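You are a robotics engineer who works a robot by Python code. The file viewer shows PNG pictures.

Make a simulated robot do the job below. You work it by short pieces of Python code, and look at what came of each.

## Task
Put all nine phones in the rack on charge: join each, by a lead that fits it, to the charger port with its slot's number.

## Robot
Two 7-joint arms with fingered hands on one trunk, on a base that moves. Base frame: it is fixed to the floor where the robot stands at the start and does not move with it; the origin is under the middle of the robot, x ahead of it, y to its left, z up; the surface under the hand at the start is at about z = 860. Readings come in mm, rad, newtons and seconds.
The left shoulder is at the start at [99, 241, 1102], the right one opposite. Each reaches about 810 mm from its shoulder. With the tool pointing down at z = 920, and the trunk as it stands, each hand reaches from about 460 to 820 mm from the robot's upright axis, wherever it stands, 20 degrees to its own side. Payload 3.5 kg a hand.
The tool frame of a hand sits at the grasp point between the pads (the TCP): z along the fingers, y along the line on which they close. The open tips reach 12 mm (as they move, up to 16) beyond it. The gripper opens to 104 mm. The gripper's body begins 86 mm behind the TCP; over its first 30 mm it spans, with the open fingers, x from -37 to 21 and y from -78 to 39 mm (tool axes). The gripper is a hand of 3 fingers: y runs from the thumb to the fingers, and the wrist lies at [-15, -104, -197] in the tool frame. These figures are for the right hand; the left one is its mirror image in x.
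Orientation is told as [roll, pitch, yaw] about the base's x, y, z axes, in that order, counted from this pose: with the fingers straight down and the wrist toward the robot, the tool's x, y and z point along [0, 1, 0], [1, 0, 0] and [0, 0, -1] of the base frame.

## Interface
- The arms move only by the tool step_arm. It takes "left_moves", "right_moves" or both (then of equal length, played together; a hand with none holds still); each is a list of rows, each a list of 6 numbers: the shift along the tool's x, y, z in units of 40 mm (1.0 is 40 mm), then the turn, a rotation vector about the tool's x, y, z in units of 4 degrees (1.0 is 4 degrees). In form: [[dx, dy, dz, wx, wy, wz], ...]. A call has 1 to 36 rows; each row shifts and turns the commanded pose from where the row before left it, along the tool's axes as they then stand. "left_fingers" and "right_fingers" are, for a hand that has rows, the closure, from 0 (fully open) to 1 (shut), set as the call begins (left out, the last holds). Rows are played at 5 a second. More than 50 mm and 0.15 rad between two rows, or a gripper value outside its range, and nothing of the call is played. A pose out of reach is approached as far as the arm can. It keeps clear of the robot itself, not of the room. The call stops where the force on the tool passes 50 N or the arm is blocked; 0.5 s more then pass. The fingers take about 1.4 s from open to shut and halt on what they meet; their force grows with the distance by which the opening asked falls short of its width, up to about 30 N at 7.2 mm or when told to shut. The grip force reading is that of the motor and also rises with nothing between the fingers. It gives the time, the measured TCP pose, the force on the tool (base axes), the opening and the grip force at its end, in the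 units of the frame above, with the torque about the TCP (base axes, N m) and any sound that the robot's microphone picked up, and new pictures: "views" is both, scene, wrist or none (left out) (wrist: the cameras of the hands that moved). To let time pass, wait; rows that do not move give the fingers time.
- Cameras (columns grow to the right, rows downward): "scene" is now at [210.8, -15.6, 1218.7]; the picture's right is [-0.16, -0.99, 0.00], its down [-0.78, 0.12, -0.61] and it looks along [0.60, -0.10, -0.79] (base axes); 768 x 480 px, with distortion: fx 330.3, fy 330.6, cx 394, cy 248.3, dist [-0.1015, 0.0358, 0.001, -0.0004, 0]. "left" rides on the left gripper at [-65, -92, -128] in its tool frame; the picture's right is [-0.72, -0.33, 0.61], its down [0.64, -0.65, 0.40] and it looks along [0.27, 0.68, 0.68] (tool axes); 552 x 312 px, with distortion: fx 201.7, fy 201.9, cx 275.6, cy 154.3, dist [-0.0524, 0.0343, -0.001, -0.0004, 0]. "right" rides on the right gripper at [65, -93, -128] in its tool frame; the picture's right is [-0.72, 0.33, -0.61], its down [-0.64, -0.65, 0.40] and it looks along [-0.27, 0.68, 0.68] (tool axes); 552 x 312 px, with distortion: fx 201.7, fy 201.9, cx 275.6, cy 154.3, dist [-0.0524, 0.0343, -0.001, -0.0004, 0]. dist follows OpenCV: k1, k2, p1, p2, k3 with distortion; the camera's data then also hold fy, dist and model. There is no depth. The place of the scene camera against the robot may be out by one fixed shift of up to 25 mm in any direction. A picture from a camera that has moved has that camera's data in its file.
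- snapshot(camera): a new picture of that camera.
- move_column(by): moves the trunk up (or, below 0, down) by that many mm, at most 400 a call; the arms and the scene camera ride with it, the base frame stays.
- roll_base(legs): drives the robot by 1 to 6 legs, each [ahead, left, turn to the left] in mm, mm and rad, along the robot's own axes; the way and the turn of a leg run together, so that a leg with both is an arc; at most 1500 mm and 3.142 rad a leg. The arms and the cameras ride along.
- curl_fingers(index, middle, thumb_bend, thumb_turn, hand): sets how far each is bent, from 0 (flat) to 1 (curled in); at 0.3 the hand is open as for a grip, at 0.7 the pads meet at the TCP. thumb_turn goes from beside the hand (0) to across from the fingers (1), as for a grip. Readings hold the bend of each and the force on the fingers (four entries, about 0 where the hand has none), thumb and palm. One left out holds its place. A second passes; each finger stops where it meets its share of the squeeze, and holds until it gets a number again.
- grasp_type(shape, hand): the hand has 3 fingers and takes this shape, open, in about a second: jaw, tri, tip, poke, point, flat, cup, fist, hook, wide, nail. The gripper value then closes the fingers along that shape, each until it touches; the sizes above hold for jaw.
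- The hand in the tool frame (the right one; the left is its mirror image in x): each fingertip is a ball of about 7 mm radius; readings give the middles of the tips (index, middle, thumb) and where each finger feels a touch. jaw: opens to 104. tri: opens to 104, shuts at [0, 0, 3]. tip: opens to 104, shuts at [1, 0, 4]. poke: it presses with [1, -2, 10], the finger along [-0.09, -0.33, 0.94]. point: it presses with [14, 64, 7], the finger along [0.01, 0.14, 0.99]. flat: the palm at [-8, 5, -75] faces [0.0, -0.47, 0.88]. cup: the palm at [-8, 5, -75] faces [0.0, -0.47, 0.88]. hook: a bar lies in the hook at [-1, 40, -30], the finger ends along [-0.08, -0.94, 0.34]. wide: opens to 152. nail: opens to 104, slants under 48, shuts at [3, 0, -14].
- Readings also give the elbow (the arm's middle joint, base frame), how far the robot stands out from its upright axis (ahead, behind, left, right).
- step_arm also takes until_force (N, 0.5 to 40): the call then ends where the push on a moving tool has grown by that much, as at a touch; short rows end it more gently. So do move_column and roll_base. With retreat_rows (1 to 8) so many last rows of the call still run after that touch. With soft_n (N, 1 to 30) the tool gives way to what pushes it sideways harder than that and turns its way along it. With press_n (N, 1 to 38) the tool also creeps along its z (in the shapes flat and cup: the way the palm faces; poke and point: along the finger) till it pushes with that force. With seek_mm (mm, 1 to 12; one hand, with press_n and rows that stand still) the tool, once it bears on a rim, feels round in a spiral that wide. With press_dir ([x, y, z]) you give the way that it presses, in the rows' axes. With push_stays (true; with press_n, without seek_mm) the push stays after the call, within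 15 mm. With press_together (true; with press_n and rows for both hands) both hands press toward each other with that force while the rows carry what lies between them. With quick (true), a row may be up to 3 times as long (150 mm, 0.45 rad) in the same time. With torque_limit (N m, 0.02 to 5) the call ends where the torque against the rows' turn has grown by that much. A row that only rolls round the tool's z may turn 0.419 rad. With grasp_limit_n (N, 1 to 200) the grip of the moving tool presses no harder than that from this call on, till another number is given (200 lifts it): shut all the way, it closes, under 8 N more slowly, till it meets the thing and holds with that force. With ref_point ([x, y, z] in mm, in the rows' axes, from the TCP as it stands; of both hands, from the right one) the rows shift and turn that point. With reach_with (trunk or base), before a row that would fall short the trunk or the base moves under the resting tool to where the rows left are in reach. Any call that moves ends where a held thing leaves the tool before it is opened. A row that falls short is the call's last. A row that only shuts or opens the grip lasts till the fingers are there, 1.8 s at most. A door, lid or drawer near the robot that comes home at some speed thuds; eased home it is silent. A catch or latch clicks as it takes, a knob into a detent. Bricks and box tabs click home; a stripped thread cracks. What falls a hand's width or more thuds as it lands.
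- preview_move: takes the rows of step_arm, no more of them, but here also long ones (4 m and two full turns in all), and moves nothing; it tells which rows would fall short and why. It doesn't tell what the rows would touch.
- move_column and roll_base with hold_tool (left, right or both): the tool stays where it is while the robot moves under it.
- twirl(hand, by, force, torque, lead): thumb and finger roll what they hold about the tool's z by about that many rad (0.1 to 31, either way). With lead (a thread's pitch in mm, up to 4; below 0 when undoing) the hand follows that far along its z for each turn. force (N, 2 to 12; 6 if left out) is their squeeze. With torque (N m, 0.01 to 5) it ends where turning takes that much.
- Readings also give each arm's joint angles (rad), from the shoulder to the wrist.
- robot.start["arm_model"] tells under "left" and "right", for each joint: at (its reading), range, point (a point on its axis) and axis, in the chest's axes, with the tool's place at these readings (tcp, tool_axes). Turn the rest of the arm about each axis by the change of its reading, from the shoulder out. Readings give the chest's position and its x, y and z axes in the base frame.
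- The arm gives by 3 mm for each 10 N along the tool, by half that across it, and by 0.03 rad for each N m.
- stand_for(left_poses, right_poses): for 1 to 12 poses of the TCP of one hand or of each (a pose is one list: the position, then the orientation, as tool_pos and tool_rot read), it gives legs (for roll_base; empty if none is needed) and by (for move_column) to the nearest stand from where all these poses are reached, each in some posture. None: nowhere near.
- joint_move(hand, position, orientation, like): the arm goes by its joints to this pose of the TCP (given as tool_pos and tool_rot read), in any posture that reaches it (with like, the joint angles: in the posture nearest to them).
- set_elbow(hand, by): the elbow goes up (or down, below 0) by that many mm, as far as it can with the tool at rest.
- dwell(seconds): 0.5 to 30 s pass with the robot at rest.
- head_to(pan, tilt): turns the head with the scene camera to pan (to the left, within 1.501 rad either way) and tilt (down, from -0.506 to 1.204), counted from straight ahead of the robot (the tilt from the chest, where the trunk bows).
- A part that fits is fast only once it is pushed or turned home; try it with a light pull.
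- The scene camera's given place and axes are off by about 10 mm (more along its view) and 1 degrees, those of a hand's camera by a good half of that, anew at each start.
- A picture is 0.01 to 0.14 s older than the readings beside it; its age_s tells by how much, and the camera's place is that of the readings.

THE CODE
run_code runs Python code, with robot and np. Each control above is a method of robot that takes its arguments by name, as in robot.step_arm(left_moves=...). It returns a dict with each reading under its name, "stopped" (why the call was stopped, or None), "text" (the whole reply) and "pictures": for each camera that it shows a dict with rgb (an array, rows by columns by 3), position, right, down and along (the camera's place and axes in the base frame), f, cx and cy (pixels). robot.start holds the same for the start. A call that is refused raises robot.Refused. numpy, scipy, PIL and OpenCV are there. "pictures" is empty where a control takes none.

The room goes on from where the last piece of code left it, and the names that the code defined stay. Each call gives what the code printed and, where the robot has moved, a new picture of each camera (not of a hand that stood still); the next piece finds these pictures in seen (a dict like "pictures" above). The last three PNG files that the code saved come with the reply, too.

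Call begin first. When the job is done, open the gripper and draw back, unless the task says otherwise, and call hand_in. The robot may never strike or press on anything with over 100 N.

Request:
begin()

```text
The code runs in /workdir/runs/start0.
t: 0.0
left_tool_pos: [462.0, 104.9, 1129.8]
left_tool_rot: [0.0, 0.0, -0.001]
left_wrist_force: [0.2, -0.8, -0.8]
left_torque: [0.02, -0.01, 0.01]
left_grip_width: 103.4
left_gripper_force: 0.0
left_shape: jaw
left_bend: [0.3, 0.3, 0.3, 0.97]
left_finger forces: [0.0, 0.0, 0.1, 0.0, 0.0, 0.1]
left_fingertips: [[-6.1, 58.4, 3.1], [11.6, 58.5, 4.0], [-0.3, -59.3, 1.8]]
left_joint angles: [2.058, 0.497, -1.038, 2.0, 1.388, -2.011, 1.37]
left_elbow: [360.4, 363.8, 1187.4]
right_tool_pos: [426.1, -253.4, 1195.1]
right_tool_rot: [0.002, -0.001, -0.002]
right_wrist_force: [-0.3, 1.4, -0.4]
right_torque: [-0.01, -0.01, 0.01]
right_grip_width: 103.6
right_gripper_force: 0.0
right_shape: jaw
right_bend: [0.3, 0.3, 0.3, 0.97]
right_finger forces: [0.0, 0.0, 0.0, 0.1, 0.0, 0.0]
right_fingertips: [[6.1, 58.0, 3.6], [-10.8, 59.4, 4.0], [0.3, -58.7, 2.1]]
right_joint angles: [2.246, 0.934, -0.984, 1.981, 1.639, -2.011, 1.028]
right_elbow: [270.1, -467.2, 1204.0]
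trunk travel left (down, up): [-200.0, 554.0]
robot x, y, heading: [4.8, 0.0, 0.001]
stands out: [537.0, 240.0, 433.0, 543.0]
chest position: [79.4, -0.1, 1106.0]
chest axes: [[0.9752, 0.0, -0.2213], [0.0, 1.0, 0.0], [0.2213, 0.0, 0.9752]]
head pan, tilt: [-0.157, 0.913]
at 0 s; pictures: scene, right, left
```

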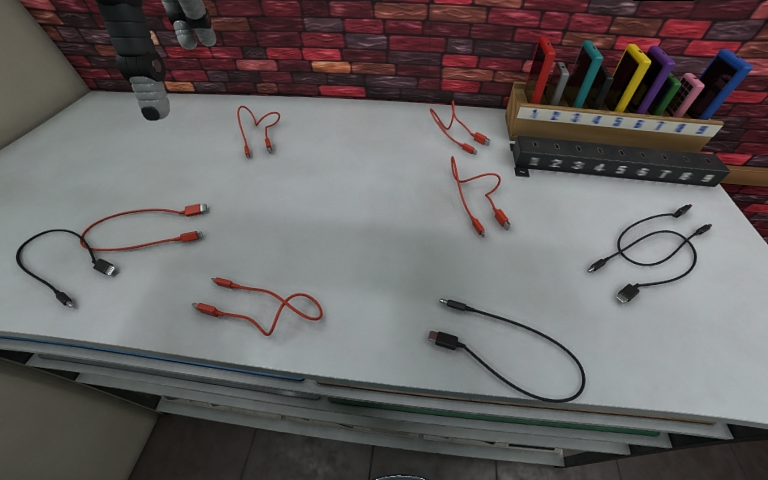

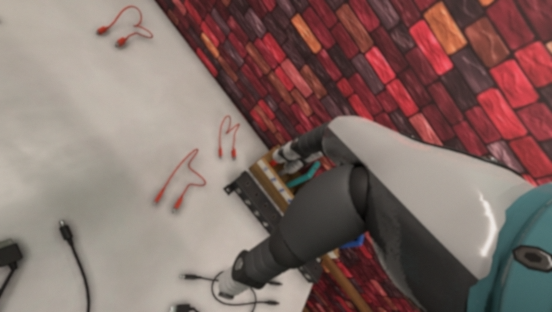

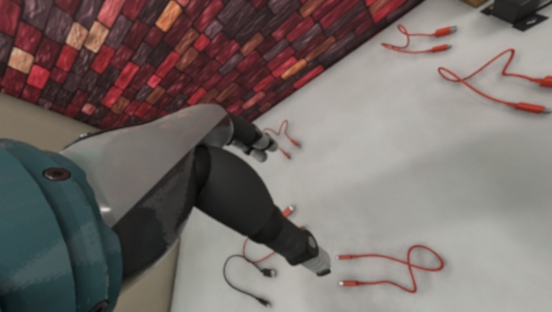

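```python
import time, os, json
print(robot.start.keys())
for k,v in robot.start.items():
    if k not in ('pictures','text'): print(k, v)
for k,p in robot.start['pictures'].items():
    print(k, {a:b for a,b in p.items() if a!='rgb'})
from PIL import Image
im=Image.fromarray(robot.start['pictures']['scene']['rgb'])
im.crop((480,20,768,220)).resize((1440,1000),Image.LANCZOS).save('a.png')
print(os.getcwd(), os.listdir('.'))
```

```text
dict_keys(['stopped', 'text', 't', 'left_tool_pos', 'left_tool_rot', 'left_wrist_force', 'left_torque', 'left_grip_width', 'left_gripper_force', 'left_shape', 'left_bend', 'left_finger forces', 'left_fingertips', 'left_joint angles', 'left_elbow', 'right_tool_pos', 'right_tool_rot', 'right_wrist_force', 'right_torque', 'right_grip_width', 'right_gripper_force', 'right_shape', 'right_bend', 'right_finger forces', 'right_fingertips', 'right_joint angles', 'right_elbow', 'trunk travel left (down, up)', 'robot x, y, heading', 'stands out', 'chest position', 'chest axes', 'head pan, tilt', 'pictures', 'arm_model'])
stopped None
t 0.0
left_tool_pos [462.0, 104.9, 1129.8]
left_tool_rot [0.0, 0.0, -0.001]
left_wrist_force [0.2, -0.8, -0.8]
left_torque [0.02, -0.01, 0.01]
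left_grip_width 103.4
left_gripper_force 0.0
left_shape jaw
left_bend [0.3, 0.3, 0.3, 0.97]
left_finger forces [0.0, 0.0, 0.1, 0.0, 0.0, 0.1]
left_fingertips [[-6.1, 58.4, 3.1], [11.6, 58.5, 4.0], [-0.3, -59.3, 1.8]]
left_joint angles [2.058, 0.497, -1.038, 2.0, 1.388, -2.011, 1.37]
left_elbow [360.4, 363.8, 1187.4]
right_tool_pos [426.1, -253.4, 1195.1]
right_tool_rot [0.002, -0.001, -0.002]
right_wrist_force [-0.3, 1.4, -0.4]
right_torque [-0.01, -0.01, 0.01]
right_grip_width 103.6
right_gripper_force 0.0
right_shape jaw
right_bend [0.3, 0.3, 0.3, 0.97]
right_finger forces [0.0, 0.0, 0.0, 0.1, 0.0, 0.0]
right_fingertips [[6.1, 58.0, 3.6], [-10.8, 59.4, 4.0], [0.3, -58.7, 2.1]]
right_joint angles [2.246, 0.934, -0.984, 1.981, 1.639, -2.011, 1.028]
right_elbow [270.1, -467.2, 1204.0]
trunk travel left (down, up) [-200.0, 554.0]
robot x, y, heading [4.8, 0.0, 0.001]
stands out [537.0, 240.0, 433.0, 543.0]
chest position [79.4, -0.1, 1106.0]
chest axes [[0.9752, 0.0, -0.2213], [0.0, 1.0, 0.0], [0.2213, 0.0, 0.9752]]
head pan, tilt [-0.157, 0.913]
arm_model {'left': {'at': [2.05827, 0.49812, -1.03865, 1.99997, 1.38754, -2.0101, 1.37078], 'range': [[-1.15192, 2.96706], [-0.40143, 2.56563], [-2.56563, 2.56563], [0.03491, 2.51327], [-2.86234, 2.86234], [-2.00713, 2.00713], [-3.00197, 3.00197]], 'point': [[20.0, 173.5, 0.0], [20.0, 240.5, 0.0], [90.2, 283.8, 37.2], [257.7, 362.9, 142.5], [260.9, 287.3, 197.6], [221.5, 119.3, 275.6], [263.5, 119.3, 240.0]], 'axis': [[0.0, -1.0, 0.0], [-0.4684, 0.0, 0.8835], [-0.7761, -0.4778, -0.4114], [0.6178, -0.4457, -0.6478], [0.2082, 0.8872, -0.4118], [-0.6329, -0.1987, -0.7483], [-0.7635, -0.0004, 0.6459]], 'slides': [False, False, False, False, False, False, False], 'tcp': [367.0, 104.3, 106.3], 'tool_axes': [[-0.0004, 1.0, 0.0002], [0.9753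, 0.0003, 0.221], [0.221, 0.0003, -0.9753]]}, 'right': {'at': [2.24676, 0.9341, -0.98489, 1.98182, 1.63817, -2.00992, 1.0287], 'range': [[-1.15192, 2.96706], [-0.40143, 2.56563], [-2.56563, 2.56563], [0.03491, 2.51327], [-2.86234, 2.86234], [-2.00713, 2.00713], [-3.00197, 3.00197]], 'point': [[20.0, -173.5, 0.0], [20.0, -240.5, 0.0], [62.0, -313.3, 33.7], [165.0, -468.8, 136.6], [177.1, -415.2, 212.4], [172.7, -268.4, 331.9], [214.7, -268.4, 296.4]], 'axis': [[0.0, -1.0, 0.0], [0.6256, 0.0, -0.7801], [0.4638, -0.8041, 0.3719], [-0.8681, -0.3287, 0.3718], [-0.0233, 0.7753, 0.6311], [0.5531, -0.5159, 0.6542], [0.7637, 0.0, -0.6456]], 'slides': [False, False, False, False, False, False, False], 'tcp': [318.2, -253.3, 162.6], 'tool_axes': [[0.0, 1.0, 0.0], [0.9752, 0.0, 0.2213], [0.2213, 0.0, -0.9752]]}}
scene {'position': array([ 210.8,  -15.6, 1218.7]), 'right': array([-0.157 , -0.9876,  0.    ]), 'down': array([-0.7812,  0.1242, -0.6118]), 'along': array([ 0.6042, -0.096 , -0.791 ]), 'f': 330.3, 'cx': 394.0, 'cy': 248.3, 'fy': 330.6, 'dist': array([-0.1015,  0.0358,  0.001 , -0.0004,  0.    ]), 'model': 'radial', 'age_s': 0.024}
right {'position': array([ 333.6, -188.6, 1321.3]), 'right': array([ 0.3253, -0.7196,  0.6133]), 'down': array([-0.6531, -0.64  , -0.4046]), 'along': array([ 0.6838, -0.2691, -0.6783]), 'f': 201.7, 'cx': 275.6, 'cy': 154.3, 'fy': 201.9, 'dist': array([-0.0524,  0.0343, -0.001 , -0.0004,  0.    ]), 'model': 'radial', 'age_s': 0.044}
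left {'position': array([ 368.2,   40. , 1257.2]), 'right': array([-0.3265, -0.7195, -0.6129]), 'down': array([-0.6543,  0.64  , -0.4028]), 'along': array([ 0.6821,  0.2696, -0.6797]), 'f': 201.7, 'cx': 275.6, 'cy': 154.3, 'fy': 201.9, 'dist': array([-0.0524,  0.0343, -0.001 , -0.0004,  0.    ]), 'model': 'radial', 'age_s': 0.024}
/workdir/runs/start0 ['now.json', '.link', '.new', 'a.png', '.mark', '.shown', 'printed.txt', 'pics']
at 0 s; pictures: a.png
```

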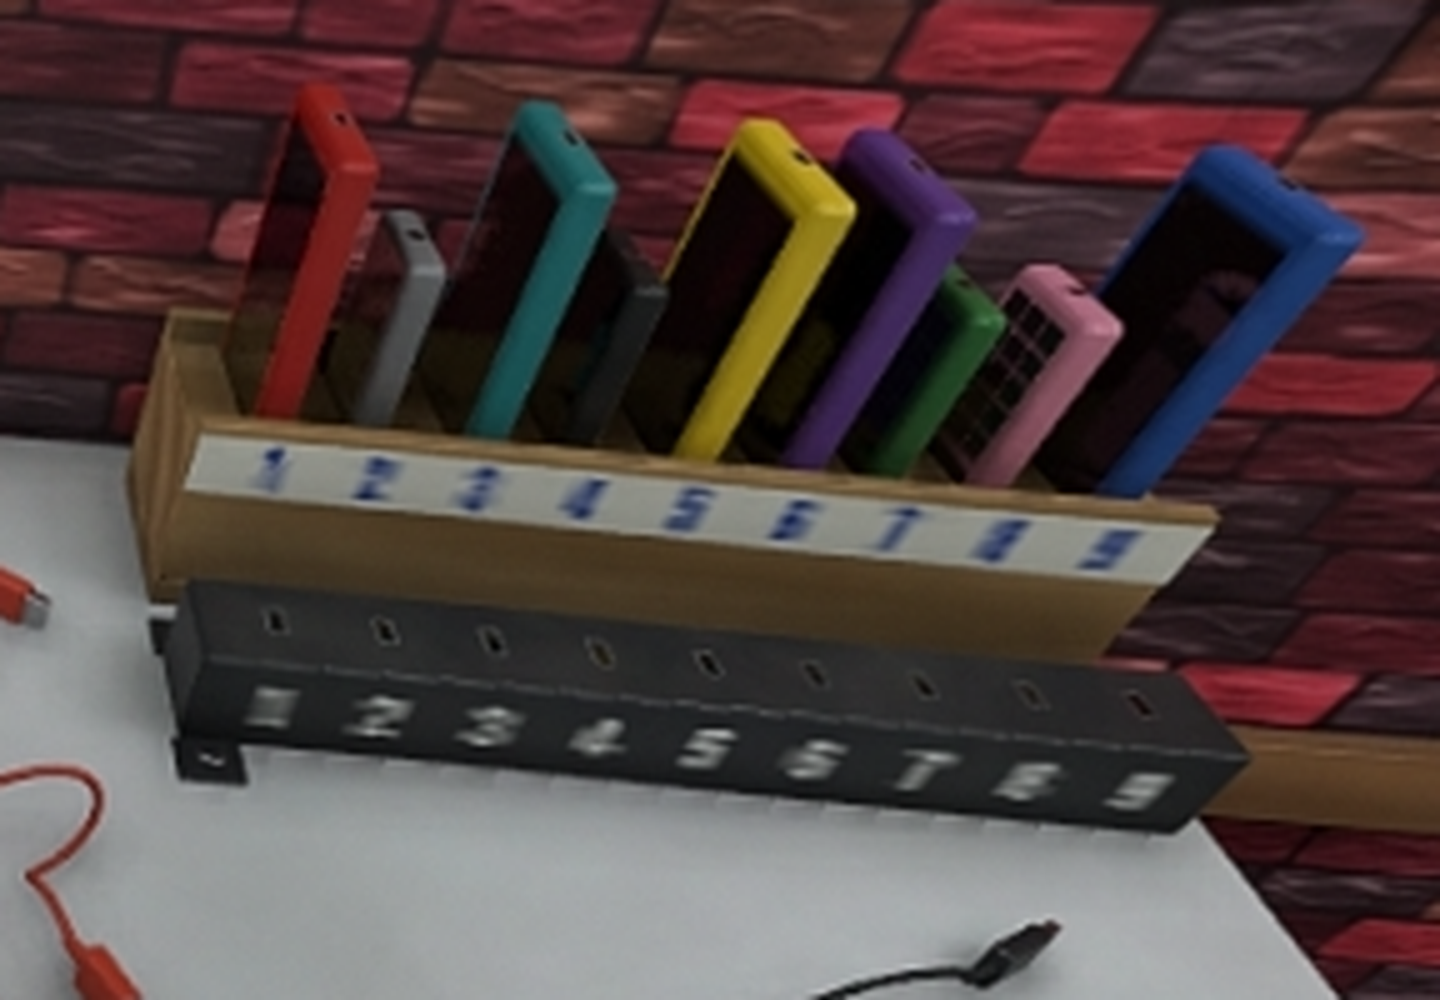

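```python
lib = r'''
import numpy as np, cv2, time, pickle
from PIL import Image, ImageDraw
from scipy.spatial.transform import Rotation as Rot
np.set_printoptions(precision=2, suppress=True, linewidth=160)
R0=np.array([[0,1,0],[1,0,0],[0,0,-1.]]).T
def rpy2R(r): return Rot.from_euler('xyz',r).as_matrix()@R0
def R2rpy(R): return Rot.from_matrix(R@R0.T).as_euler('xyz')
def unit(v): v=np.array(v,float); return v/np.linalg.norm(v)
def Kof(p): return np.array([[p['f'],0,p['cx']],[0,p['fy'],p['cy']],[0,0,1.]])
def camR(p):
    M=np.array([p['right'],p['down'],p['along']],float).T
    u,s,vt=np.linalg.svd(M); return u@vt
def ray(p,uv):
    uv=np.array(uv,float).reshape(-1,1,2)
    n=cv2.undistortPointsIter(uv,Kof(p),np.array(p['dist'],float),None,None,(3,50,1e-9)).reshape(-1,2)
    d=np.c_[n,np.ones(len(n))]@camR(p).T
    return d/np.linalg.norm(d,axis=1,keepdims=True)
def onz(p,uv,z):
    d=ray(p,uv); o=np.array(p['position'],float)
    P=o+d*((z-o[2])/d[:,2])[:,None]
    return P[0] if np.ndim(uv)==1 else P
def proj(p,P):
    Q=(np.array(P,float).reshape(-1,3)-p['position'])@camR(p)
    x=Q[:,0]/Q[:,2]; y=Q[:,1]/Q[:,2]; k1,k2,p1,p2,k3=p['dist']
    r2=x*x+y*y; f=1+k1*r2+k2*r2*r2+k3*r2**3
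    xd=x*f+2*p1*x*y+p2*(r2+2*x*x); yd=y*f+p1*(r2+2*y*y)+2*p2*x*y
    uv=np.c_[p['f']*xd+p['cx'],p['fy']*yd+p['cy']]
    return uv[0] if np.ndim(P)==1 else uv
def tri(obs):
    A=np.zeros((3,3)); b=np.zeros(3)
    for p,uv in obs:
        d=ray(p,uv)[0]; M=np.eye(3)-np.outer(d,d); A+=M; b+=M@p['position']
    P=np.linalg.solve(A,b)
    return P,[np.round(proj(p,P)-np.array(uv),1) for p,uv in obs]
def crop(p,box,s=5,name=None,grid=True,marks=None,gamma=1.0):
    rgb=p['rgb'] if isinstance(p,dict) else p
    if gamma!=1.0: rgb=(255*(rgb/255.)**gamma).astype(np.uint8)
    x0,y0,x1,y1=[int(round(v)) for v in box]
    im=Image.fromarray(rgb).crop((x0,y0,x1,y1)).resize(((x1-x0)*s,(y1-y0)*s),Image.BICUBIC)
    d=ImageDraw.Draw(im)
    if grid:
        st=10 if s>=4 else 20 if s>=3 else 50
        for x in range((x0//st+1)*st,x1,st):
            X=(x-x0+.5)*s; d.line([X,0,X,6],fill=(255,255,0)); d.text((X-8,7),str(x),fill=(255,255,0))
        for y in range((y0//st+1)*st,y1,st):
            Y=(y-y0+.5)*s; d.line([0,Y,6,Y],fill=(255,255,0)); d.text((8,Y-5),str(y),fill=(255,255,0))
    if marks is not None:
        for m in np.array(marks).reshape(-1,2):
            X=(m[0]-x0+.5)*s; Y=(m[1]-y0+.5)*s; d.ellipse([X-2,Y-2,X+2,Y+2],outline=(0,255,0))
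    if name: im.save(name)
    return im
def tile(ims,name,cols=None):
    cols=cols or len(ims); rows=(len(ims)+cols-1)//cols
    w=max(i.size[0] for i in ims); h=max(i.size[1] for i in ims)
    out=Image.new('RGB',(w*cols,h*rows))
    for k,i in enumerate(ims): out.paste(i,((k%cols)*w,(k//cols)*h))
    out.save(name)
'''
open('lib.py','w').write(lib); exec(lib)
S0=robot.start['pictures']['scene']
for n,uv in dict(l1a=(249,153),l1b=(269,147),l2a=(468,149),l2b=(482,139),l3a=(478,227),l3b=(502,219),l4a=(195,210),l4b=(190,237),l5a=(105,268),l5b=(65,299),l6a=(222,283),l6b=(207,310),l7a=(453,305),l7b=(445,340),l8a=(597,265),l8b=(682,211),l9a=(627,293),l9b=(703,229),
   tfl=(0,335),tfr=(767,425),tbl=(90,91),tbr=(505,108),tr=(720,185),chl=(517,168),chr=(715,186)).items():
    print(n,onz(S0,uv,860))
```

```text
l1a [744.26 168.28 860.  ]
l1b [756.01 132.67 860.  ]
l2a [ 689.59 -228.38  860.  ]
l2b [ 716.79 -264.69  860.  ]
l3a [ 504.31 -186.11  860.  ]
l3b [ 514.11 -227.11  860.  ]
l4a [609.   237.12 860.  ]
l4b [552.54 232.33 860.  ]
l5a [514.26 343.86 860.  ]
l5b [470.23 378.9  860.  ]
l6a [463.75 170.88 860.  ]
l6b [426.18 183.98 860.  ]
l7a [ 387.35 -116.46  860.  ]
l7b [345.37 -95.84 860.  ]
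l8a [ 412.86 -329.19  860.  ]
l8b [ 487.47 -531.06  860.  ]
l9a [ 365.23 -346.45  860.  ]
l9b [ 447.58 -537.62  860.  ]
tfl [429.57 432.26 860.  ]
tfr [ 200.8  -399.68  860.  ]
tbl [1084.14  599.95  860.  ]
tbr [ 821.9  -353.08  860.  ]
tr [ 534.49 -648.35  860.  ]
chl [ 625.12 -297.45  860.  ]
chr [ 533.46 -637.    860.  ]
at 0 s; pictures: none, as the robot has not moved
```

```python
SV=[S0]
ims=[]
for pan,tilt in [(-0.9,0.8),(0.7,0.8),(-0.3,1.2),(-0.5,0.35)]:
    r=robot.head_to(pan=pan,tilt=tilt); p=r['pictures']['scene']; SV.append(p); ims.append(Image.fromarray(p['rgb']))
tile(ims,'a.png',2)
print(r['text'])
```

```text
t: 6.8
left_tool_pos: [462.0, 104.9, 1129.8]
left_tool_rot: [0.0, 0.0, -0.001]
left_wrist_force: [-0.3, -0.3, 0.4]
left_torque: [0.02, 0.01, 0.01]
left_grip_width: 103.4
left_gripper_force: 0.0
left_shape: jaw
left_bend: [0.3, 0.3, 0.3, 0.97]
left_finger forces: [0.1, 0.0, 0.1, 0.0, 0.1, 0.1]
left_fingertips: [[-6.1, 58.4, 3.1], [11.6, 58.5, 4.0], [-0.3, -59.3, 1.8]]
left_joint angles: [2.058, 0.497, -1.038, 2.0, 1.388, -2.011, 1.37]
left_elbow: [360.4, 363.8, 1187.4]
right_tool_pos: [426.1, -253.4, 1195.1]
right_tool_rot: [0.002, -0.001, -0.002]
right_wrist_force: [0.0, 0.6, -0.1]
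right_torque: [-0.01, 0.0, 0.0]
right_grip_width: 103.6
right_gripper_force: 0.0
right_shape: jaw
right_bend: [0.3, 0.3, 0.3, 0.97]
right_finger forces: [0.1, 0.0, 0.0, 0.1, 0.0, 0.0]
right_fingertips: [[6.1, 58.0, 3.6], [-10.8, 59.4, 4.0], [0.3, -58.7, 2.1]]
right_joint angles: [2.246, 0.934, -0.984, 1.981, 1.639, -2.011, 1.028]
right_elbow: [270.1, -467.2, 1204.0]
trunk travel left (down, up): [-200.0, 554.0]
robot x, y, heading: [4.8, 0.0, 0.001]
stands out: [537.0, 240.0, 433.0, 543.0]
chest position: [79.4, -0.1, 1106.0]
chest axes: [[0.9752, 0.0, -0.2213], [0.0, 1.0, 0.0], [0.2213, 0.0, 0.9752]]
head pan, tilt: [-0.497, 0.351]
at 7 s; pictures: scene, a.png
```

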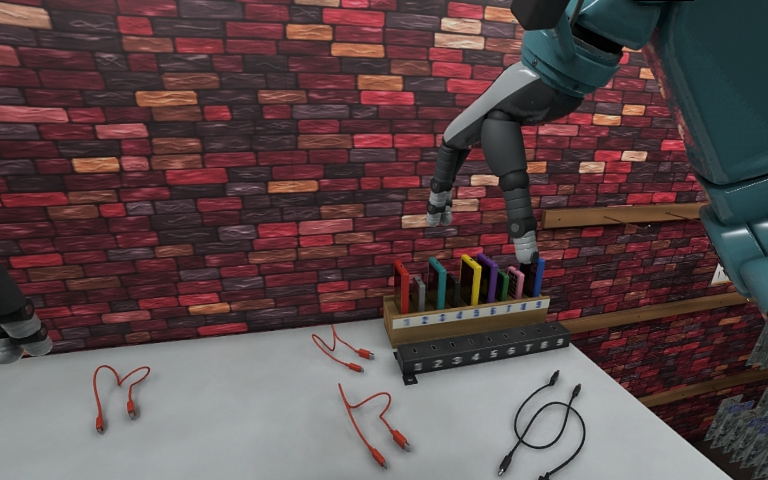

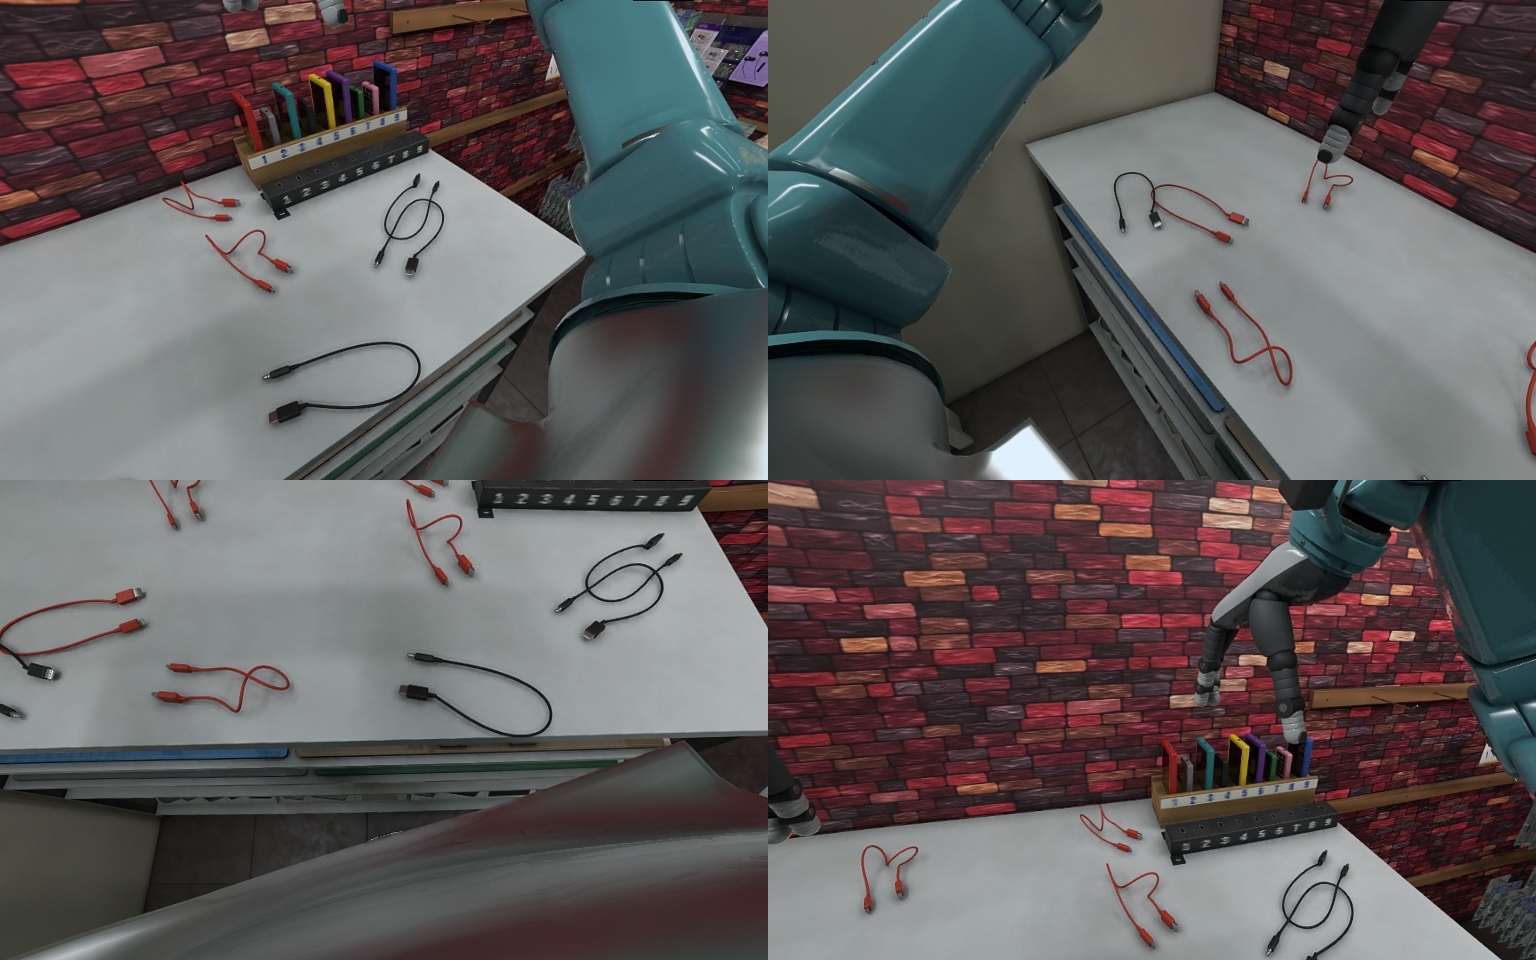

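```python
for z in (100,200,300): print(z,onz(S0,(400,476),z))
r=robot.roll_base(legs=[[0,0,-0.268],[0,-200,0]])
print(r['text'])
r=robot.head_to(pan=-1.5,tilt=0.6); SV.append(r['pictures']['scene']); Image.fromarray(SV[-1]['rgb']).save('a.png')
r=robot.head_to(pan=-0.1,tilt=0.65); SV.append(r['pictures']['scene'])
```

```text
100 [247.47 -39.05 100.  ]
200 [244.19 -36.95 200.  ]
300 [240.92 -34.86 300.  ]
t: 9.6
left_tool_pos: [418.3, -215.5, 1129.4]
left_tool_rot: [0.001, -0.001, -0.273]
left_wrist_force: [-0.1, -1.7, 0.0]
left_torque: [0.06, 0.0, 0.03]
left_grip_width: 103.4
left_gripper_force: 0.1
left_shape: jaw
left_bend: [0.3, 0.3, 0.3, 0.97]
left_finger forces: [0.1, 0.1, 0.1, 0.1, 0.1, 0.0]
left_fingertips: [[-6.1, 58.4, 3.1], [11.6, 58.5, 4.0], [-0.3, -59.3, 1.8]]
left_joint angles: [2.058, 0.497, -1.038, 2.0, 1.388, -2.011, 1.37]
left_elbow: [391.7, 61.0, 1187.6]
right_tool_pos: [289.0, -549.5, 1194.4]
right_tool_rot: [0.001, 0.0, -0.274]
right_wrist_force: [0.3, -0.1, 0.1]
right_torque: [0.03, 0.01, 0.0]
right_grip_width: 103.6
right_gripper_force: 0.0
right_shape: jaw
right_bend: [0.3, 0.3, 0.3, 0.97]
right_finger forces: [0.0, 0.1, 0.1, 0.0, 0.0, 0.1]
right_fingertips: [[6.1, 58.0, 3.6], [-10.8, 59.4, 4.0], [0.3, -58.7, 2.1]]
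right_joint angles: [2.246, 0.934, -0.984, 1.981, 1.639, -2.011, 1.028]
right_elbow: [80.7, -714.0, 1202.1]
trunk travel left (down, up): [-200.0, 554.0]
robot x, y, heading: [-51.4, -191.7, -0.274]
stands out: [537.0, 240.0, 433.0, 544.0]
chest position: [23.1, -211.2, 1105.6]
chest axes: [[0.9391, -0.263, -0.2213], [0.2697, 0.9629, 0.0003], [0.213, -0.06, 0.9752]]
head pan, tilt: [-0.497, 0.351]
at 13 s; pictures: scene, right, left, a.png
```

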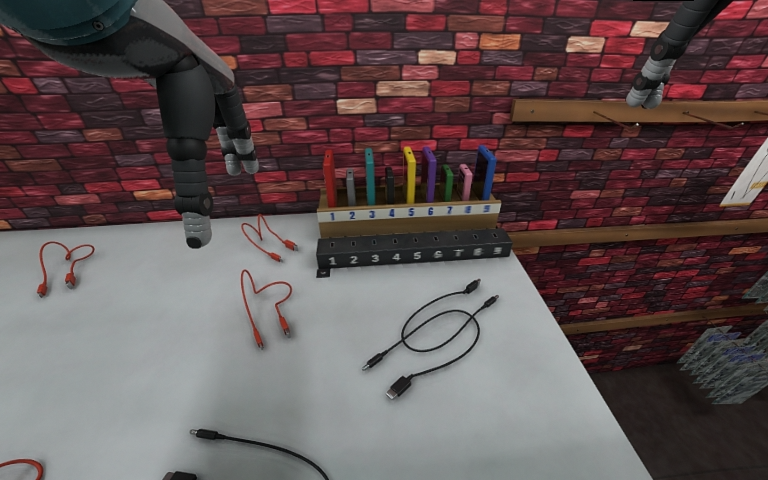

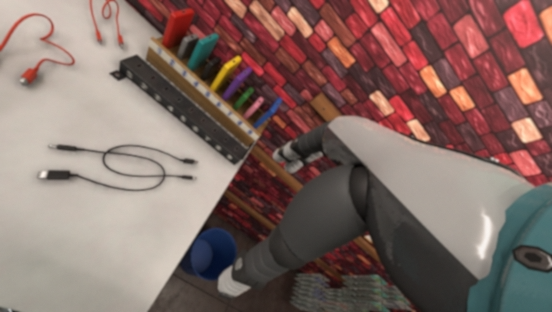

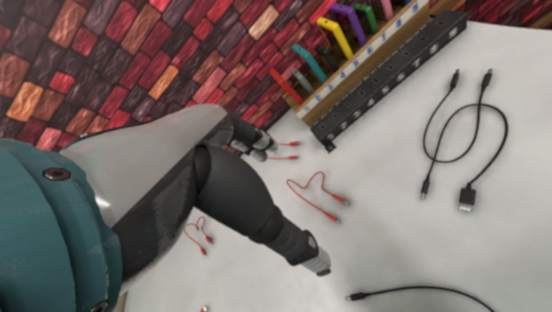

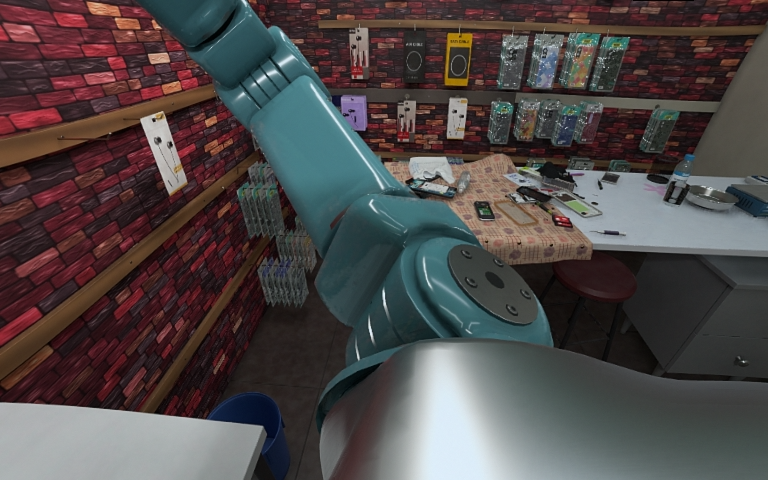

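```python
p=seen['scene']
crop(p,(300,135,530,290),6,'a.png')
a=onz(p,[(331,268),(511,256),(0,231),(315,212),(513,250),(652,479)],860); print(a)
for i in (0,2,4):
    d=a[i+1]-a[i]; print(np.arctan2(d[1],d[0]), np.arctan2(d[1],d[0])+np.pi/2)
a=onz(S0,[(0,333),(767,425)],860); d=a[1]-a[0]; print(np.arctan2(d[1],d[0])+np.pi/2)
print([m for m in dir(robot) if not m.startswith('_')])
```

```text
[[ 629.5  -323.67  860.  ]
 [ 538.49 -650.72  860.  ]
 [1030.73  353.99  860.  ]
 [ 837.51 -333.05  860.  ]
 [ 552.62 -666.38  860.  ]
 [ 170.36 -557.54  860.  ]]
-1.8422135767935275 -0.2714172499986309
-1.8449421038054914 -0.27414577701059484
2.8642027933080034 4.4349991201028995
-0.2709835198058468
['Refused', 'start']
at 13 s; pictures: a.png
```

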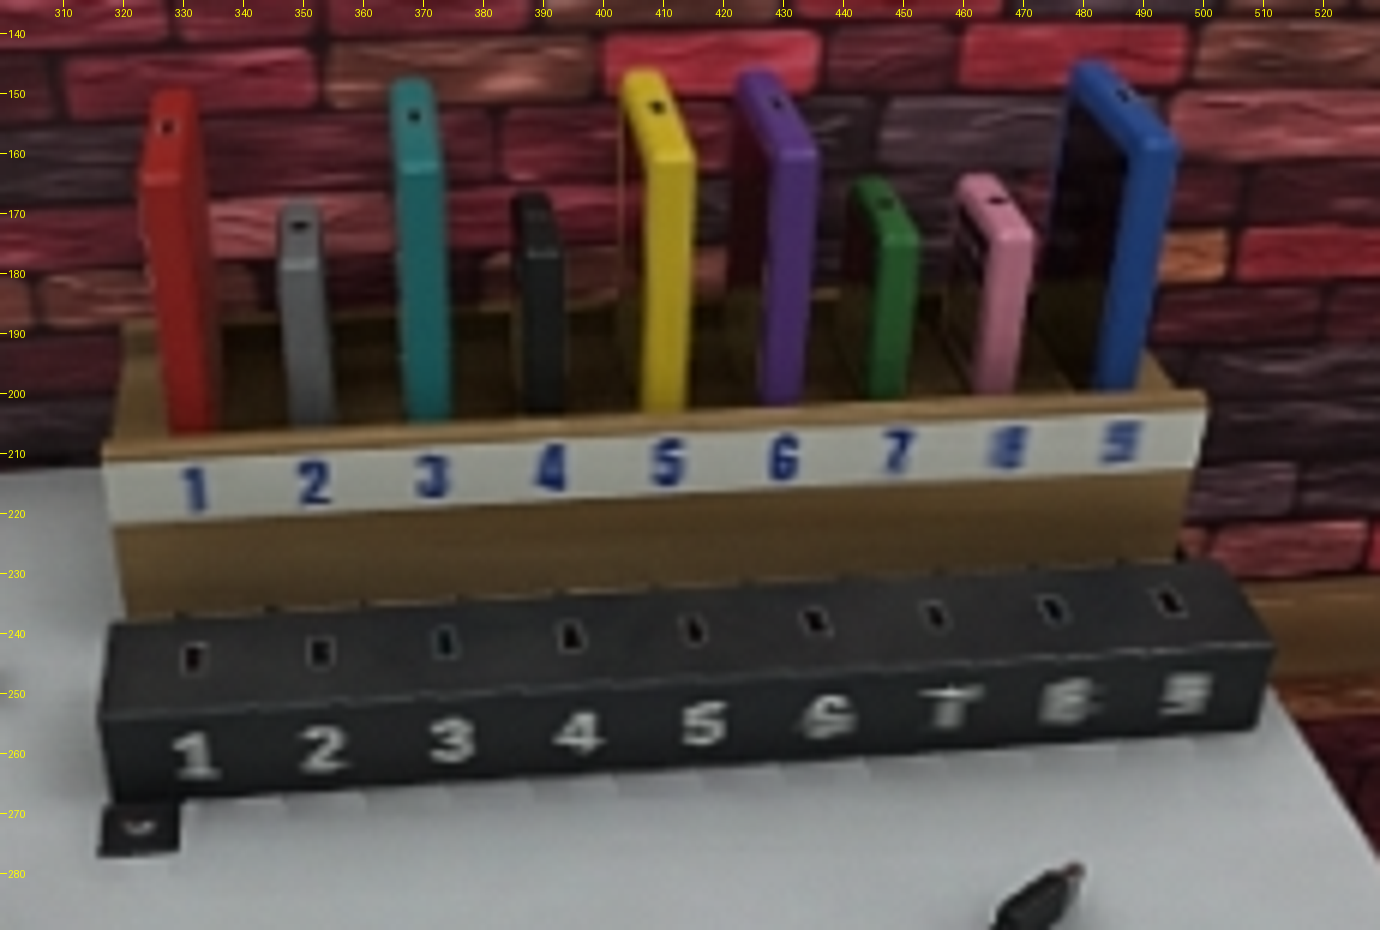

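```python
lib2 = r'''
TH=-0.272
RT=Rot.from_euler('z',TH).as_matrix()   # table->base
def b2t(P): return np.array(P,float)@RT
def t2b(P): return np.array(P,float)@RT.T
def picT(p):
    q=dict(p)
    for k in ('position','right','down','along'): q[k]=b2t(p[k])
    return q
class St: pass
if 'G' not in globals():
    G=St(); G.r=None; G.pics=[]; G.cal={}
def pose(h,r=None):
    r=r or G.r
    return b2t(r[h+'_tool_pos']), RT.T@rpy2R(r[h+'_tool_rot'])
def base(r=None):
    r=r or G.r; x,y,a=r['robot x, y, heading']; p=b2t([x,y,0]); return np.array([p[0],p[1],a-TH])
def force(h,r=None): return b2t((r or G.r)[h+'_wrist_force'])
def calpic(q):
    c=G.cal.get(q['cam']); 
    q=dict(q)
    if 'raw' not in q: q['raw']={k:q[k] for k in ('position','right','down','along')}
    q.update(q['raw'])
    if c is None: return q
    M=camR(q); pos=q['position']+M@c[:3]; M=M@Rot.from_rotvec(c[3:6]).as_matrix()
    if len(c)>6: pos=pos+Rot.from_euler('z',q['base'][2]).as_matrix()@c[6:9]
    q['position']=pos; q['right'],q['down'],q['along']=M.T
    return q
def reg(r):
    if 'left_tool_pos' in r: G.r=r
    out={}
    for k,p in r.get('pictures',{}).items():
        q=picT(p); q['cam']=k; q['base']=base(); q['tools']={h:pose(h) for h in ('left','right')}; q['id']=len(G.pics)
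        q['tips']={h:np.array(G.r[h+'_fingertips']) for h in ('left','right')}
        q=calpic(q); G.pics.append(q); out[k]=q
    G.last=out
    return r
def snap(cam):
    r=robot.snapshot(camera=cam); reg(r); return G.last[cam]
def Rx(a): return Rot.from_euler('x',a,degrees=True).as_matrix()
def Ry(a): return Rot.from_euler('y',a,degrees=True).as_matrix()
def Rz(a): return Rot.from_euler('z',a,degrees=True).as_matrix()
def ori(yaw=0,ty=0,tx=0):
    # fingers down, wrist to the robot, turned by yaw; then tilted about the tool's y, then the tool's x
    return Rz(yaw)@R0@Ry(ty)@Rx(tx)
def rows_to(P0,R0_,P1,R1,step=30,ang=0.11,n=None):
    rv=Rot.from_matrix(R0_.T@R1).as_rotvec()
    if n is None: n=max(1,int(np.ceil(max(np.linalg.norm(P1-P0)/step,np.linalg.norm(rv)/ang))))
    rows=[]; R=R0_
    for i in range(n):
        rows.append(list(R.T@(P1-P0)/n/40)+list(rv/n/np.radians(4))); R=R@Rot.from_rotvec(rv/n).as_matrix()
    return [[float(x) for x in r] for r in rows]
def brief(h,r=None):
    r=r or G.r; P,R=pose(h,r)
    return f"t{r['t']:.0f} {h[0]} P{np.round(P,1)} F{np.round(force(h,r),1)} w{r[h+'_grip_width']} g{r[h+'_gripper_force']}"+(f" STOP:{r['stopped']}" if r['stopped'] else '')+extra(r)
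def extra(r):
    ks=('left_','right_','t:','trunk travel','robot x','stands out','chest ','head pan')
    e=[l for l in r['text'].split('\n') if l.strip() and not l.startswith(ks)]
    return (' | '+' ; '.join(e)) if e else ''
def step(h,rows,fing=None,quiet=False,**kw):
    a={h+'_moves':rows}
    if fing is not None: a[h+'_fingers']=float(fing)
    r=reg(robot.step_arm(**a,**kw))
    if not quiet or r['stopped']: print(brief(h))
    return r
def path(h,wps,fing=None,stp=30,ang=0.11,quiet=False,**kw):
    P0,Ra=pose(h); rows=[]
    for P,R in wps:
        P=P0 if P is None else np.array(P,float); R=Ra if R is None else R
        rows+=rows_to(P0,Ra,P,R,stp,ang); P0,Ra=P,R
    while rows:
        r=step(h,rows[:36],fing,quiet=True,**kw); rows=rows[36:]
        if r['stopped']: break
    P,R=pose(h); r['err']=np.linalg.norm(P-P0); r['aerr']=np.degrees(Rot.from_matrix(R.T@Ra).magnitude())
    if not quiet: print(brief(h),'err %.1f mm %.1f deg'%(r['err'],r['aerr']))
    return r
def go(h,P=None,R=None,**kw): return path(h,[(P,R)],**kw)
def rel(h,d,**kw): return go(h,pose(h)[0]+np.array(d,float),None,**kw)
def prev(h,wps):
    P0,Ra=pose(h); rows=[]
    for P,R in wps:
        P=np.array(P,float); rows+=rows_to(P0,Ra,P,R,150,0.4); P0,Ra=P,R
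    return robot.preview_move(**{h+'_moves':rows})
def jmove(h,P,R,like=None):
    kw={} if like is None else dict(like=[float(x) for x in like])
    r=reg(robot.joint_move(hand=h,position=[float(x) for x in t2b(P)],orientation=[float(x) for x in R2rpy(RT@R)],**kw)); print(brief(h)); return r
def head(pan,tilt):
    reg(robot.head_to(pan=float(pan),tilt=float(tilt))); return G.last['scene']
def chest(r=None):
    r=r or G.r; return b2t(r['chest position']), RT.T@np.array(r['chest axes']).T
AM=robot.start['arm_model']
def _rot(ax,a):
    K=np.array([[0,-ax[2],ax[1]],[ax[2],0,-ax[0]],[-ax[1],ax[0],0]]); return np.eye(3)+np.sin(a)*K+(1-np.cos(a))*K@K
_AM={h:dict(at=np.array(AM[h]['at']),pt=np.array(AM[h]['point']),ax=np.array([unit(a) for a in AM[h]['axis']]),tcp=np.array(AM[h]['tcp']),
      R=Rot.from_matrix(np.array(AM[h]['tool_axes']).T).as_matrix(),rng=np.array(AM[h]['range'])) for h in AM}
def fk(h,q,ch=None,full=False):
    m=_AM[h]; Pc,Rc=ch or chest(); R=Rc; t=Pc; pts=[]; axs=[]
    for i in range(7):
        pts.append(R@m['pt'][i]+t); axs.append(R@m['ax'][i])
        Ri=_rot(m['ax'][i],q[i]-m['at'][i]); t=R@(m['pt'][i]-Ri@m['pt'][i])+t; R=R@Ri
    P=R@m['tcp']+t; Rt=R@m['R']
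    return (P,Rt,np.array(pts),np.array(axs)) if full else (P,Rt)
def ik(h,P,R,q0=None,ch=None,it=80,marg=0.05):
    m=_AM[h]; q=np.array(q0 if q0 is not None else G.r[h+'_joint angles'],float); ch=ch or chest()
    lo=m['rng'][:,0]+marg; hi=m['rng'][:,1]-marg; q=np.clip(q,lo,hi)
    for k in range(it):
        p,Rt,pts,axs=fk(h,q,ch,True)
        e=np.r_[(P-p)/300,Rot.from_matrix(R@Rt.T).as_rotvec()]
        if np.linalg.norm(e)<1e-3: break
        J=np.r_[np.cross(axs,p-pts).T/300,axs.T]
        if np.linalg.norm(e)>0.4: e=e*0.4/np.linalg.norm(e)
        w=np.ones(7)
        for _ in range(3):
            Jw=J*w; dq=Jw.T@np.linalg.solve(Jw@Jw.T+0.002*np.eye(6),e)
            bad=((q<=lo)&(dq<0))|((q>=hi)&(dq>0))
            if not bad.any(): break
            w[bad]=0
        q=np.clip(q+dq,lo,hi)
    p,Rt=fk(h,q,ch)
    return q,np.linalg.norm(P-p)+300*Rot.from_matrix(R@Rt.T).magnitude()
'''
open('lib2.py','w').write(lib2); exec(lib2)
p=snap('scene'); print(G.r['t'],base(),pose('right'),fk('right',G.r['right_joint angles']))
print(onz(p,[(331,268),(511,256),(0,231),(315,212),(513,250),(652,479),(398,388),(373,362),(472,286),(490,302)],860))
r=prev('right',[((420,-380,1000),ori(0))]); print(r)
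```

```text
Traceback (most recent call last):
  File "code6", line 124, in <module>
    p=snap('scene'); print(G.r['t'],base(),pose('right'),fk('right',G.r['right_joint angles']))
TypeError: 'NoneType' object is not subscriptable
at 13 s; pictures: none, as the robot has not moved
```

```python
reg(robot.dwell(seconds=0.5))
rr=robot.snapshot(camera='scene'); print(rr.keys(), rr['text'])
p=snap('scene'); print(G.r['t'],base(),pose('right'),fk('right',G.r['right_joint angles']))
print(onz(p,[(331,268),(511,256),(0,231),(315,212),(513,250),(652,479),(398,388),(373,362),(472,286),(490,302)],860))
r=prev('right',[((420,-380,1000),ori(0))]); print(r)
```

```text
dict_keys(['stopped', 'text', 'taken', 'pictures']) taken
13.7 [  -0.43 -198.72   -0.  ] (array([ 426.06, -451.85, 1194.5 ]), array([[-0.,  1., -0.],
       [ 1.,  0.,  0.],
       [ 0.,  0., -1.]])) (array([ 424.98, -451.32, 1193.68]), array([[ 0.,  1., -0.],
       [ 1., -0.,  0.],
       [-0., -0., -1.]]))
[[ 693.31 -142.6   860.  ]
 [ 693.52 -482.07  860.  ]
 [ 897.69  617.99  860.  ]
 [ 896.18  -95.74  860.  ]
 [ 711.33 -493.35  860.  ]
 [ 313.9  -491.25  860.  ]
 [ 449.57 -237.38  860.  ]
 [ 490.83 -208.06  860.  ]
 [ 621.31 -383.23  860.  ]
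 [ 581.7  -401.8   860.  ]]
{'stopped': None, 'text': 'every row is in reach\nright fingertips at the last pose, as now bent (base frame): [[360.0, -488.0, 997.0], [356.0, -505.0, 996.0], [245.0, -462.0, 998.0]]', 'every row is in reach': '', 'right fingertips at the last pose, as now bent (base frame)': [[360.0, -488.0, 997.0], [356.0, -505.0, 996.0], [245.0, -462.0, 998.0]], 'pictures': {}}
at 14 s; pictures: scene
```

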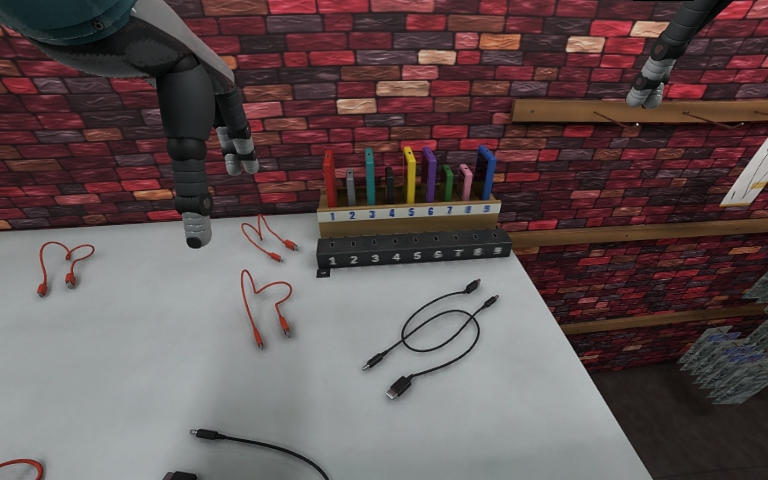

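```python
go('left',(460,130,1100),ori(0))
go('right',(480,-270,1010),ori(90))
p=head(-0.3,0.5)
ims=[]
for sh in ('jaw','tri','tip','nail'):
    reg(robot.grasp_type(shape=sh,hand='right'))
    print(sh,'open',G.r['right_fingertips'],G.r['right_bend'])
    step('right',[[0]*6],fing=0.85,quiet=True)
    print(sh,G.r['right_grip_width'],G.r['right_fingertips'],G.r['right_bend'])
    p=snap('scene'); c=proj(p,pose('right')[0]); ims.append(crop(p,(c[0]-110,c[1]-240,c[0]+190,c[1]+40),2))
tile(ims,'a.png',2)
```

```text
t16 l P[ 460.7  133.4 1098.1] F[ 0.   0.6 -0.2] w103.4 g0.1 | left joints allow a turn about the tool's z of: [2.443, -2.269] err 3.9 mm 0.2 deg
t19 r P[ 478.7 -268.9 1008.5] F[0.4 0.6 0.6] w103.6 g0.1 | right joints allow a turn about the tool's z of: [3.84, -2.269] err 2.3 mm 0.4 deg
jaw open [[6.1, 58.0, 3.6], [-10.8, 59.4, 4.0], [0.3, -58.7, 2.1]] [0.3, 0.3, 0.3, 0.97]
jaw 15.6 [[6.6, 13.6, 3.9], [-10.6, 14.2, 4.7], [0.0, -13.7, 2.2]] [0.66, 0.65, 0.64, 1.0]
tri open [[8.6, 57.6, 2.9], [-9.2, 56.8, 3.7], [0.4, -58.8, 1.7]] [0.32, 0.32, 0.33, 0.97]
tri 15.6 [[9.4, 13.2, 4.3], [-8.9, 13.9, 2.6], [-0.2, -14.2, 3.4]] [0.65, 0.65, 0.65, 1.0]
tip open [[1.8, 56.6, 3.4], [-10.5, -3.6, -44.1], [0.3, -58.0, 2.3]] [0.32, 0.91, 0.31, 0.97]
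tip 15.1 [[1.2, 11.9, 4.3], [-9.3, -3.5, -47.3], [0.1, -15.0, 2.1]] [0.66, 0.93, 0.63, 1.0]
nail open [[0.9, 58.0, 2.1], [-9.3, -3.5, -47.3], [0.1, -58.1, 2.2]] [0.3, 0.93, 0.33, 0.98]
nail 15.1 [[3.6, 14.5, -14.4], [-8.9, -4.3, -46.9], [2.8, -15.5, -15.1]] [0.73, 0.93, 0.5, 1.0]
at 33 s; pictures: scene, right, left, a.png
```

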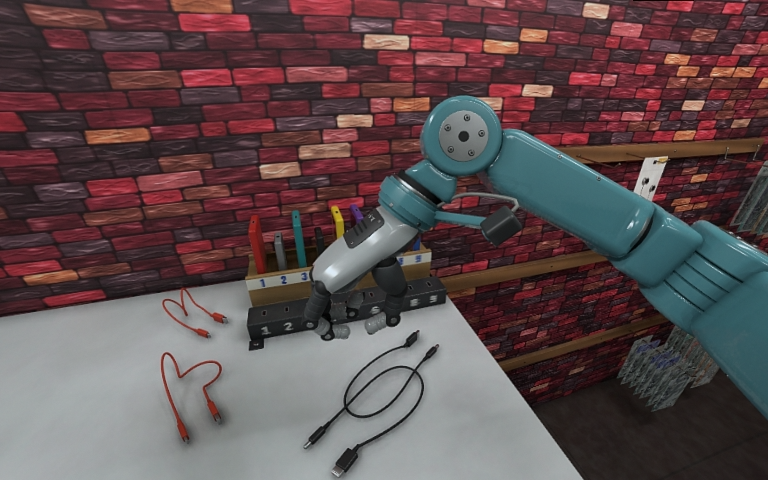

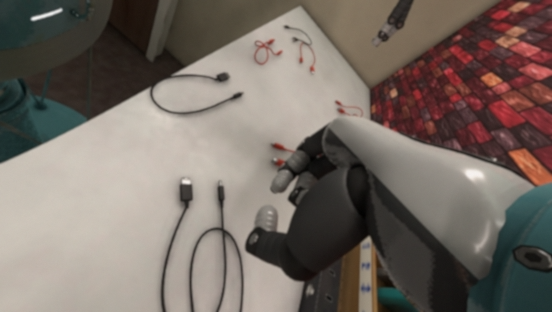

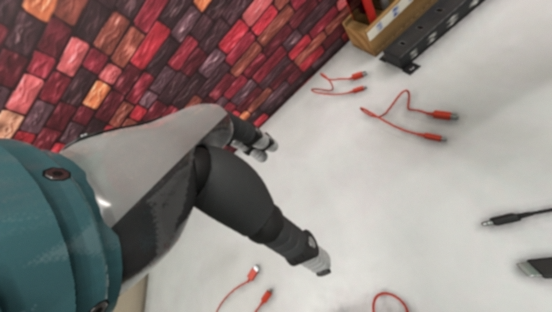

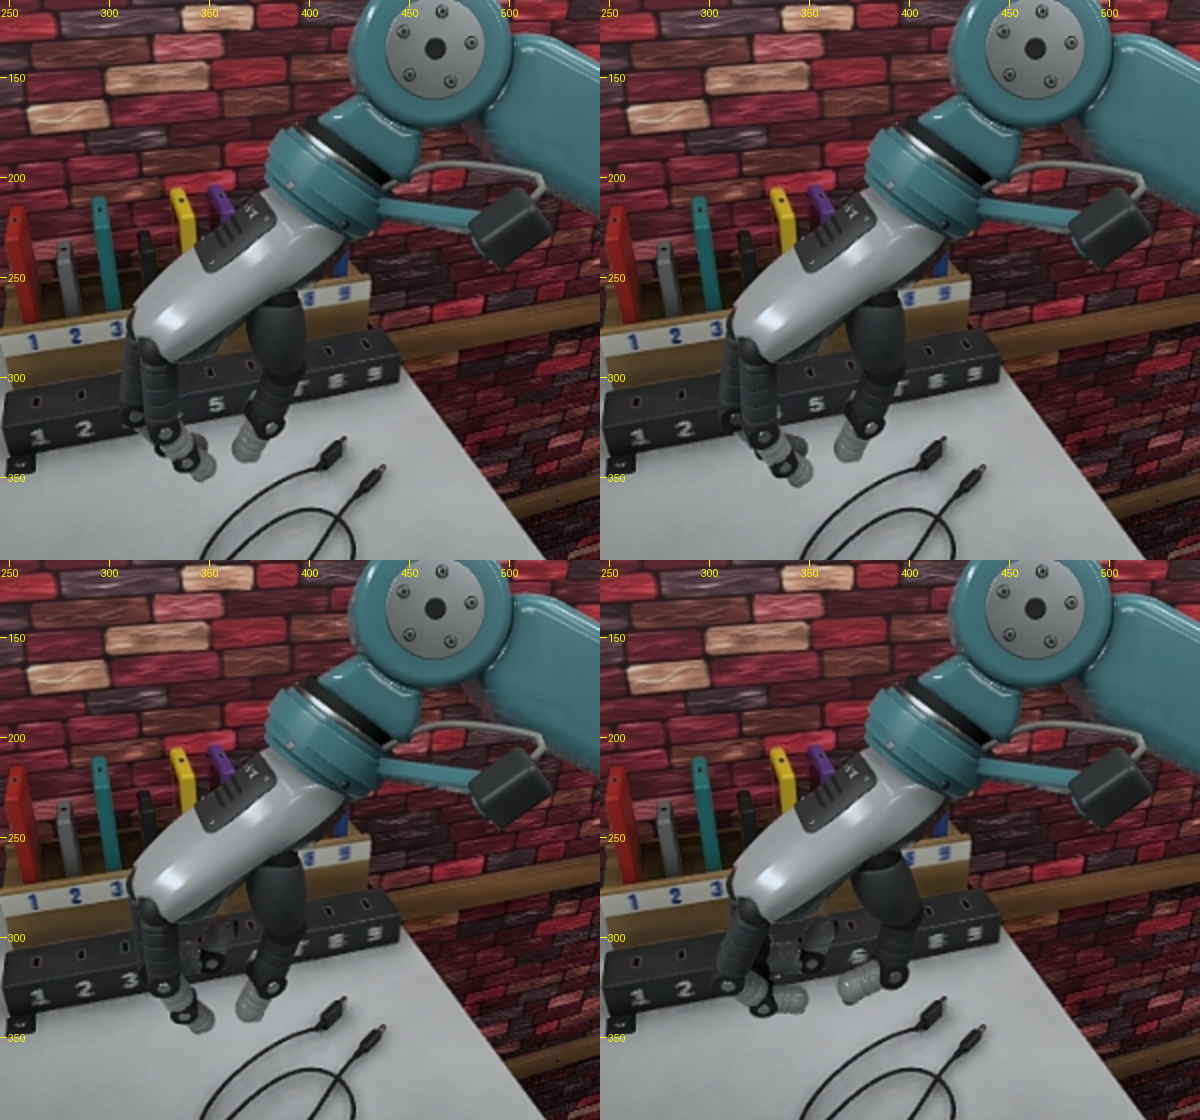

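```python
CAM={'right':np.array([65,-93,-128.]),'left':np.array([-65,-93,-128.])}
reg(robot.grasp_type(shape='fist',hand='right')); print(G.r['right_fingertips'],G.r['right_bend'])
def lookpose(h,T,R,dist,dirt=(0,0.3,1)):
    d=R@unit(dirt); return np.array(T,float)-d*dist-R@CAM[h]
R=ori(45)
P=lookpose('right',(470,-222,860),R,160,(-0.05,0.3,1)); print(P)
go('right',P,R)
p=snap('right'); c=proj(p,[(450,-237,863),(491,-208,863)]); print(c,p['id'])
m=c.mean(0); crop(p,(m[0]-90,m[1]-70,m[0]+90,m[1]+70),7,'a.png')
```

```text
[[6.5, -5.1, -55.9], [-9.9, -7.0, -54.7], [21.9, 21.0, -19.5]] [0.99, 0.98, 0.89, 0.63]
[ 543.84 -229.26  885.08]
t37 r P[ 545. -231.  885.] F[-0.1 -1.  -0.7] w0.0 g0.2 | right joints allow a turn about the tool's z of: [2.967, -2.094] err 2.1 mm 0.3 deg
[[135.27 241.  ]
 [196.09 186.08]] 6
at 37 s; pictures: scene, right, a.png
```

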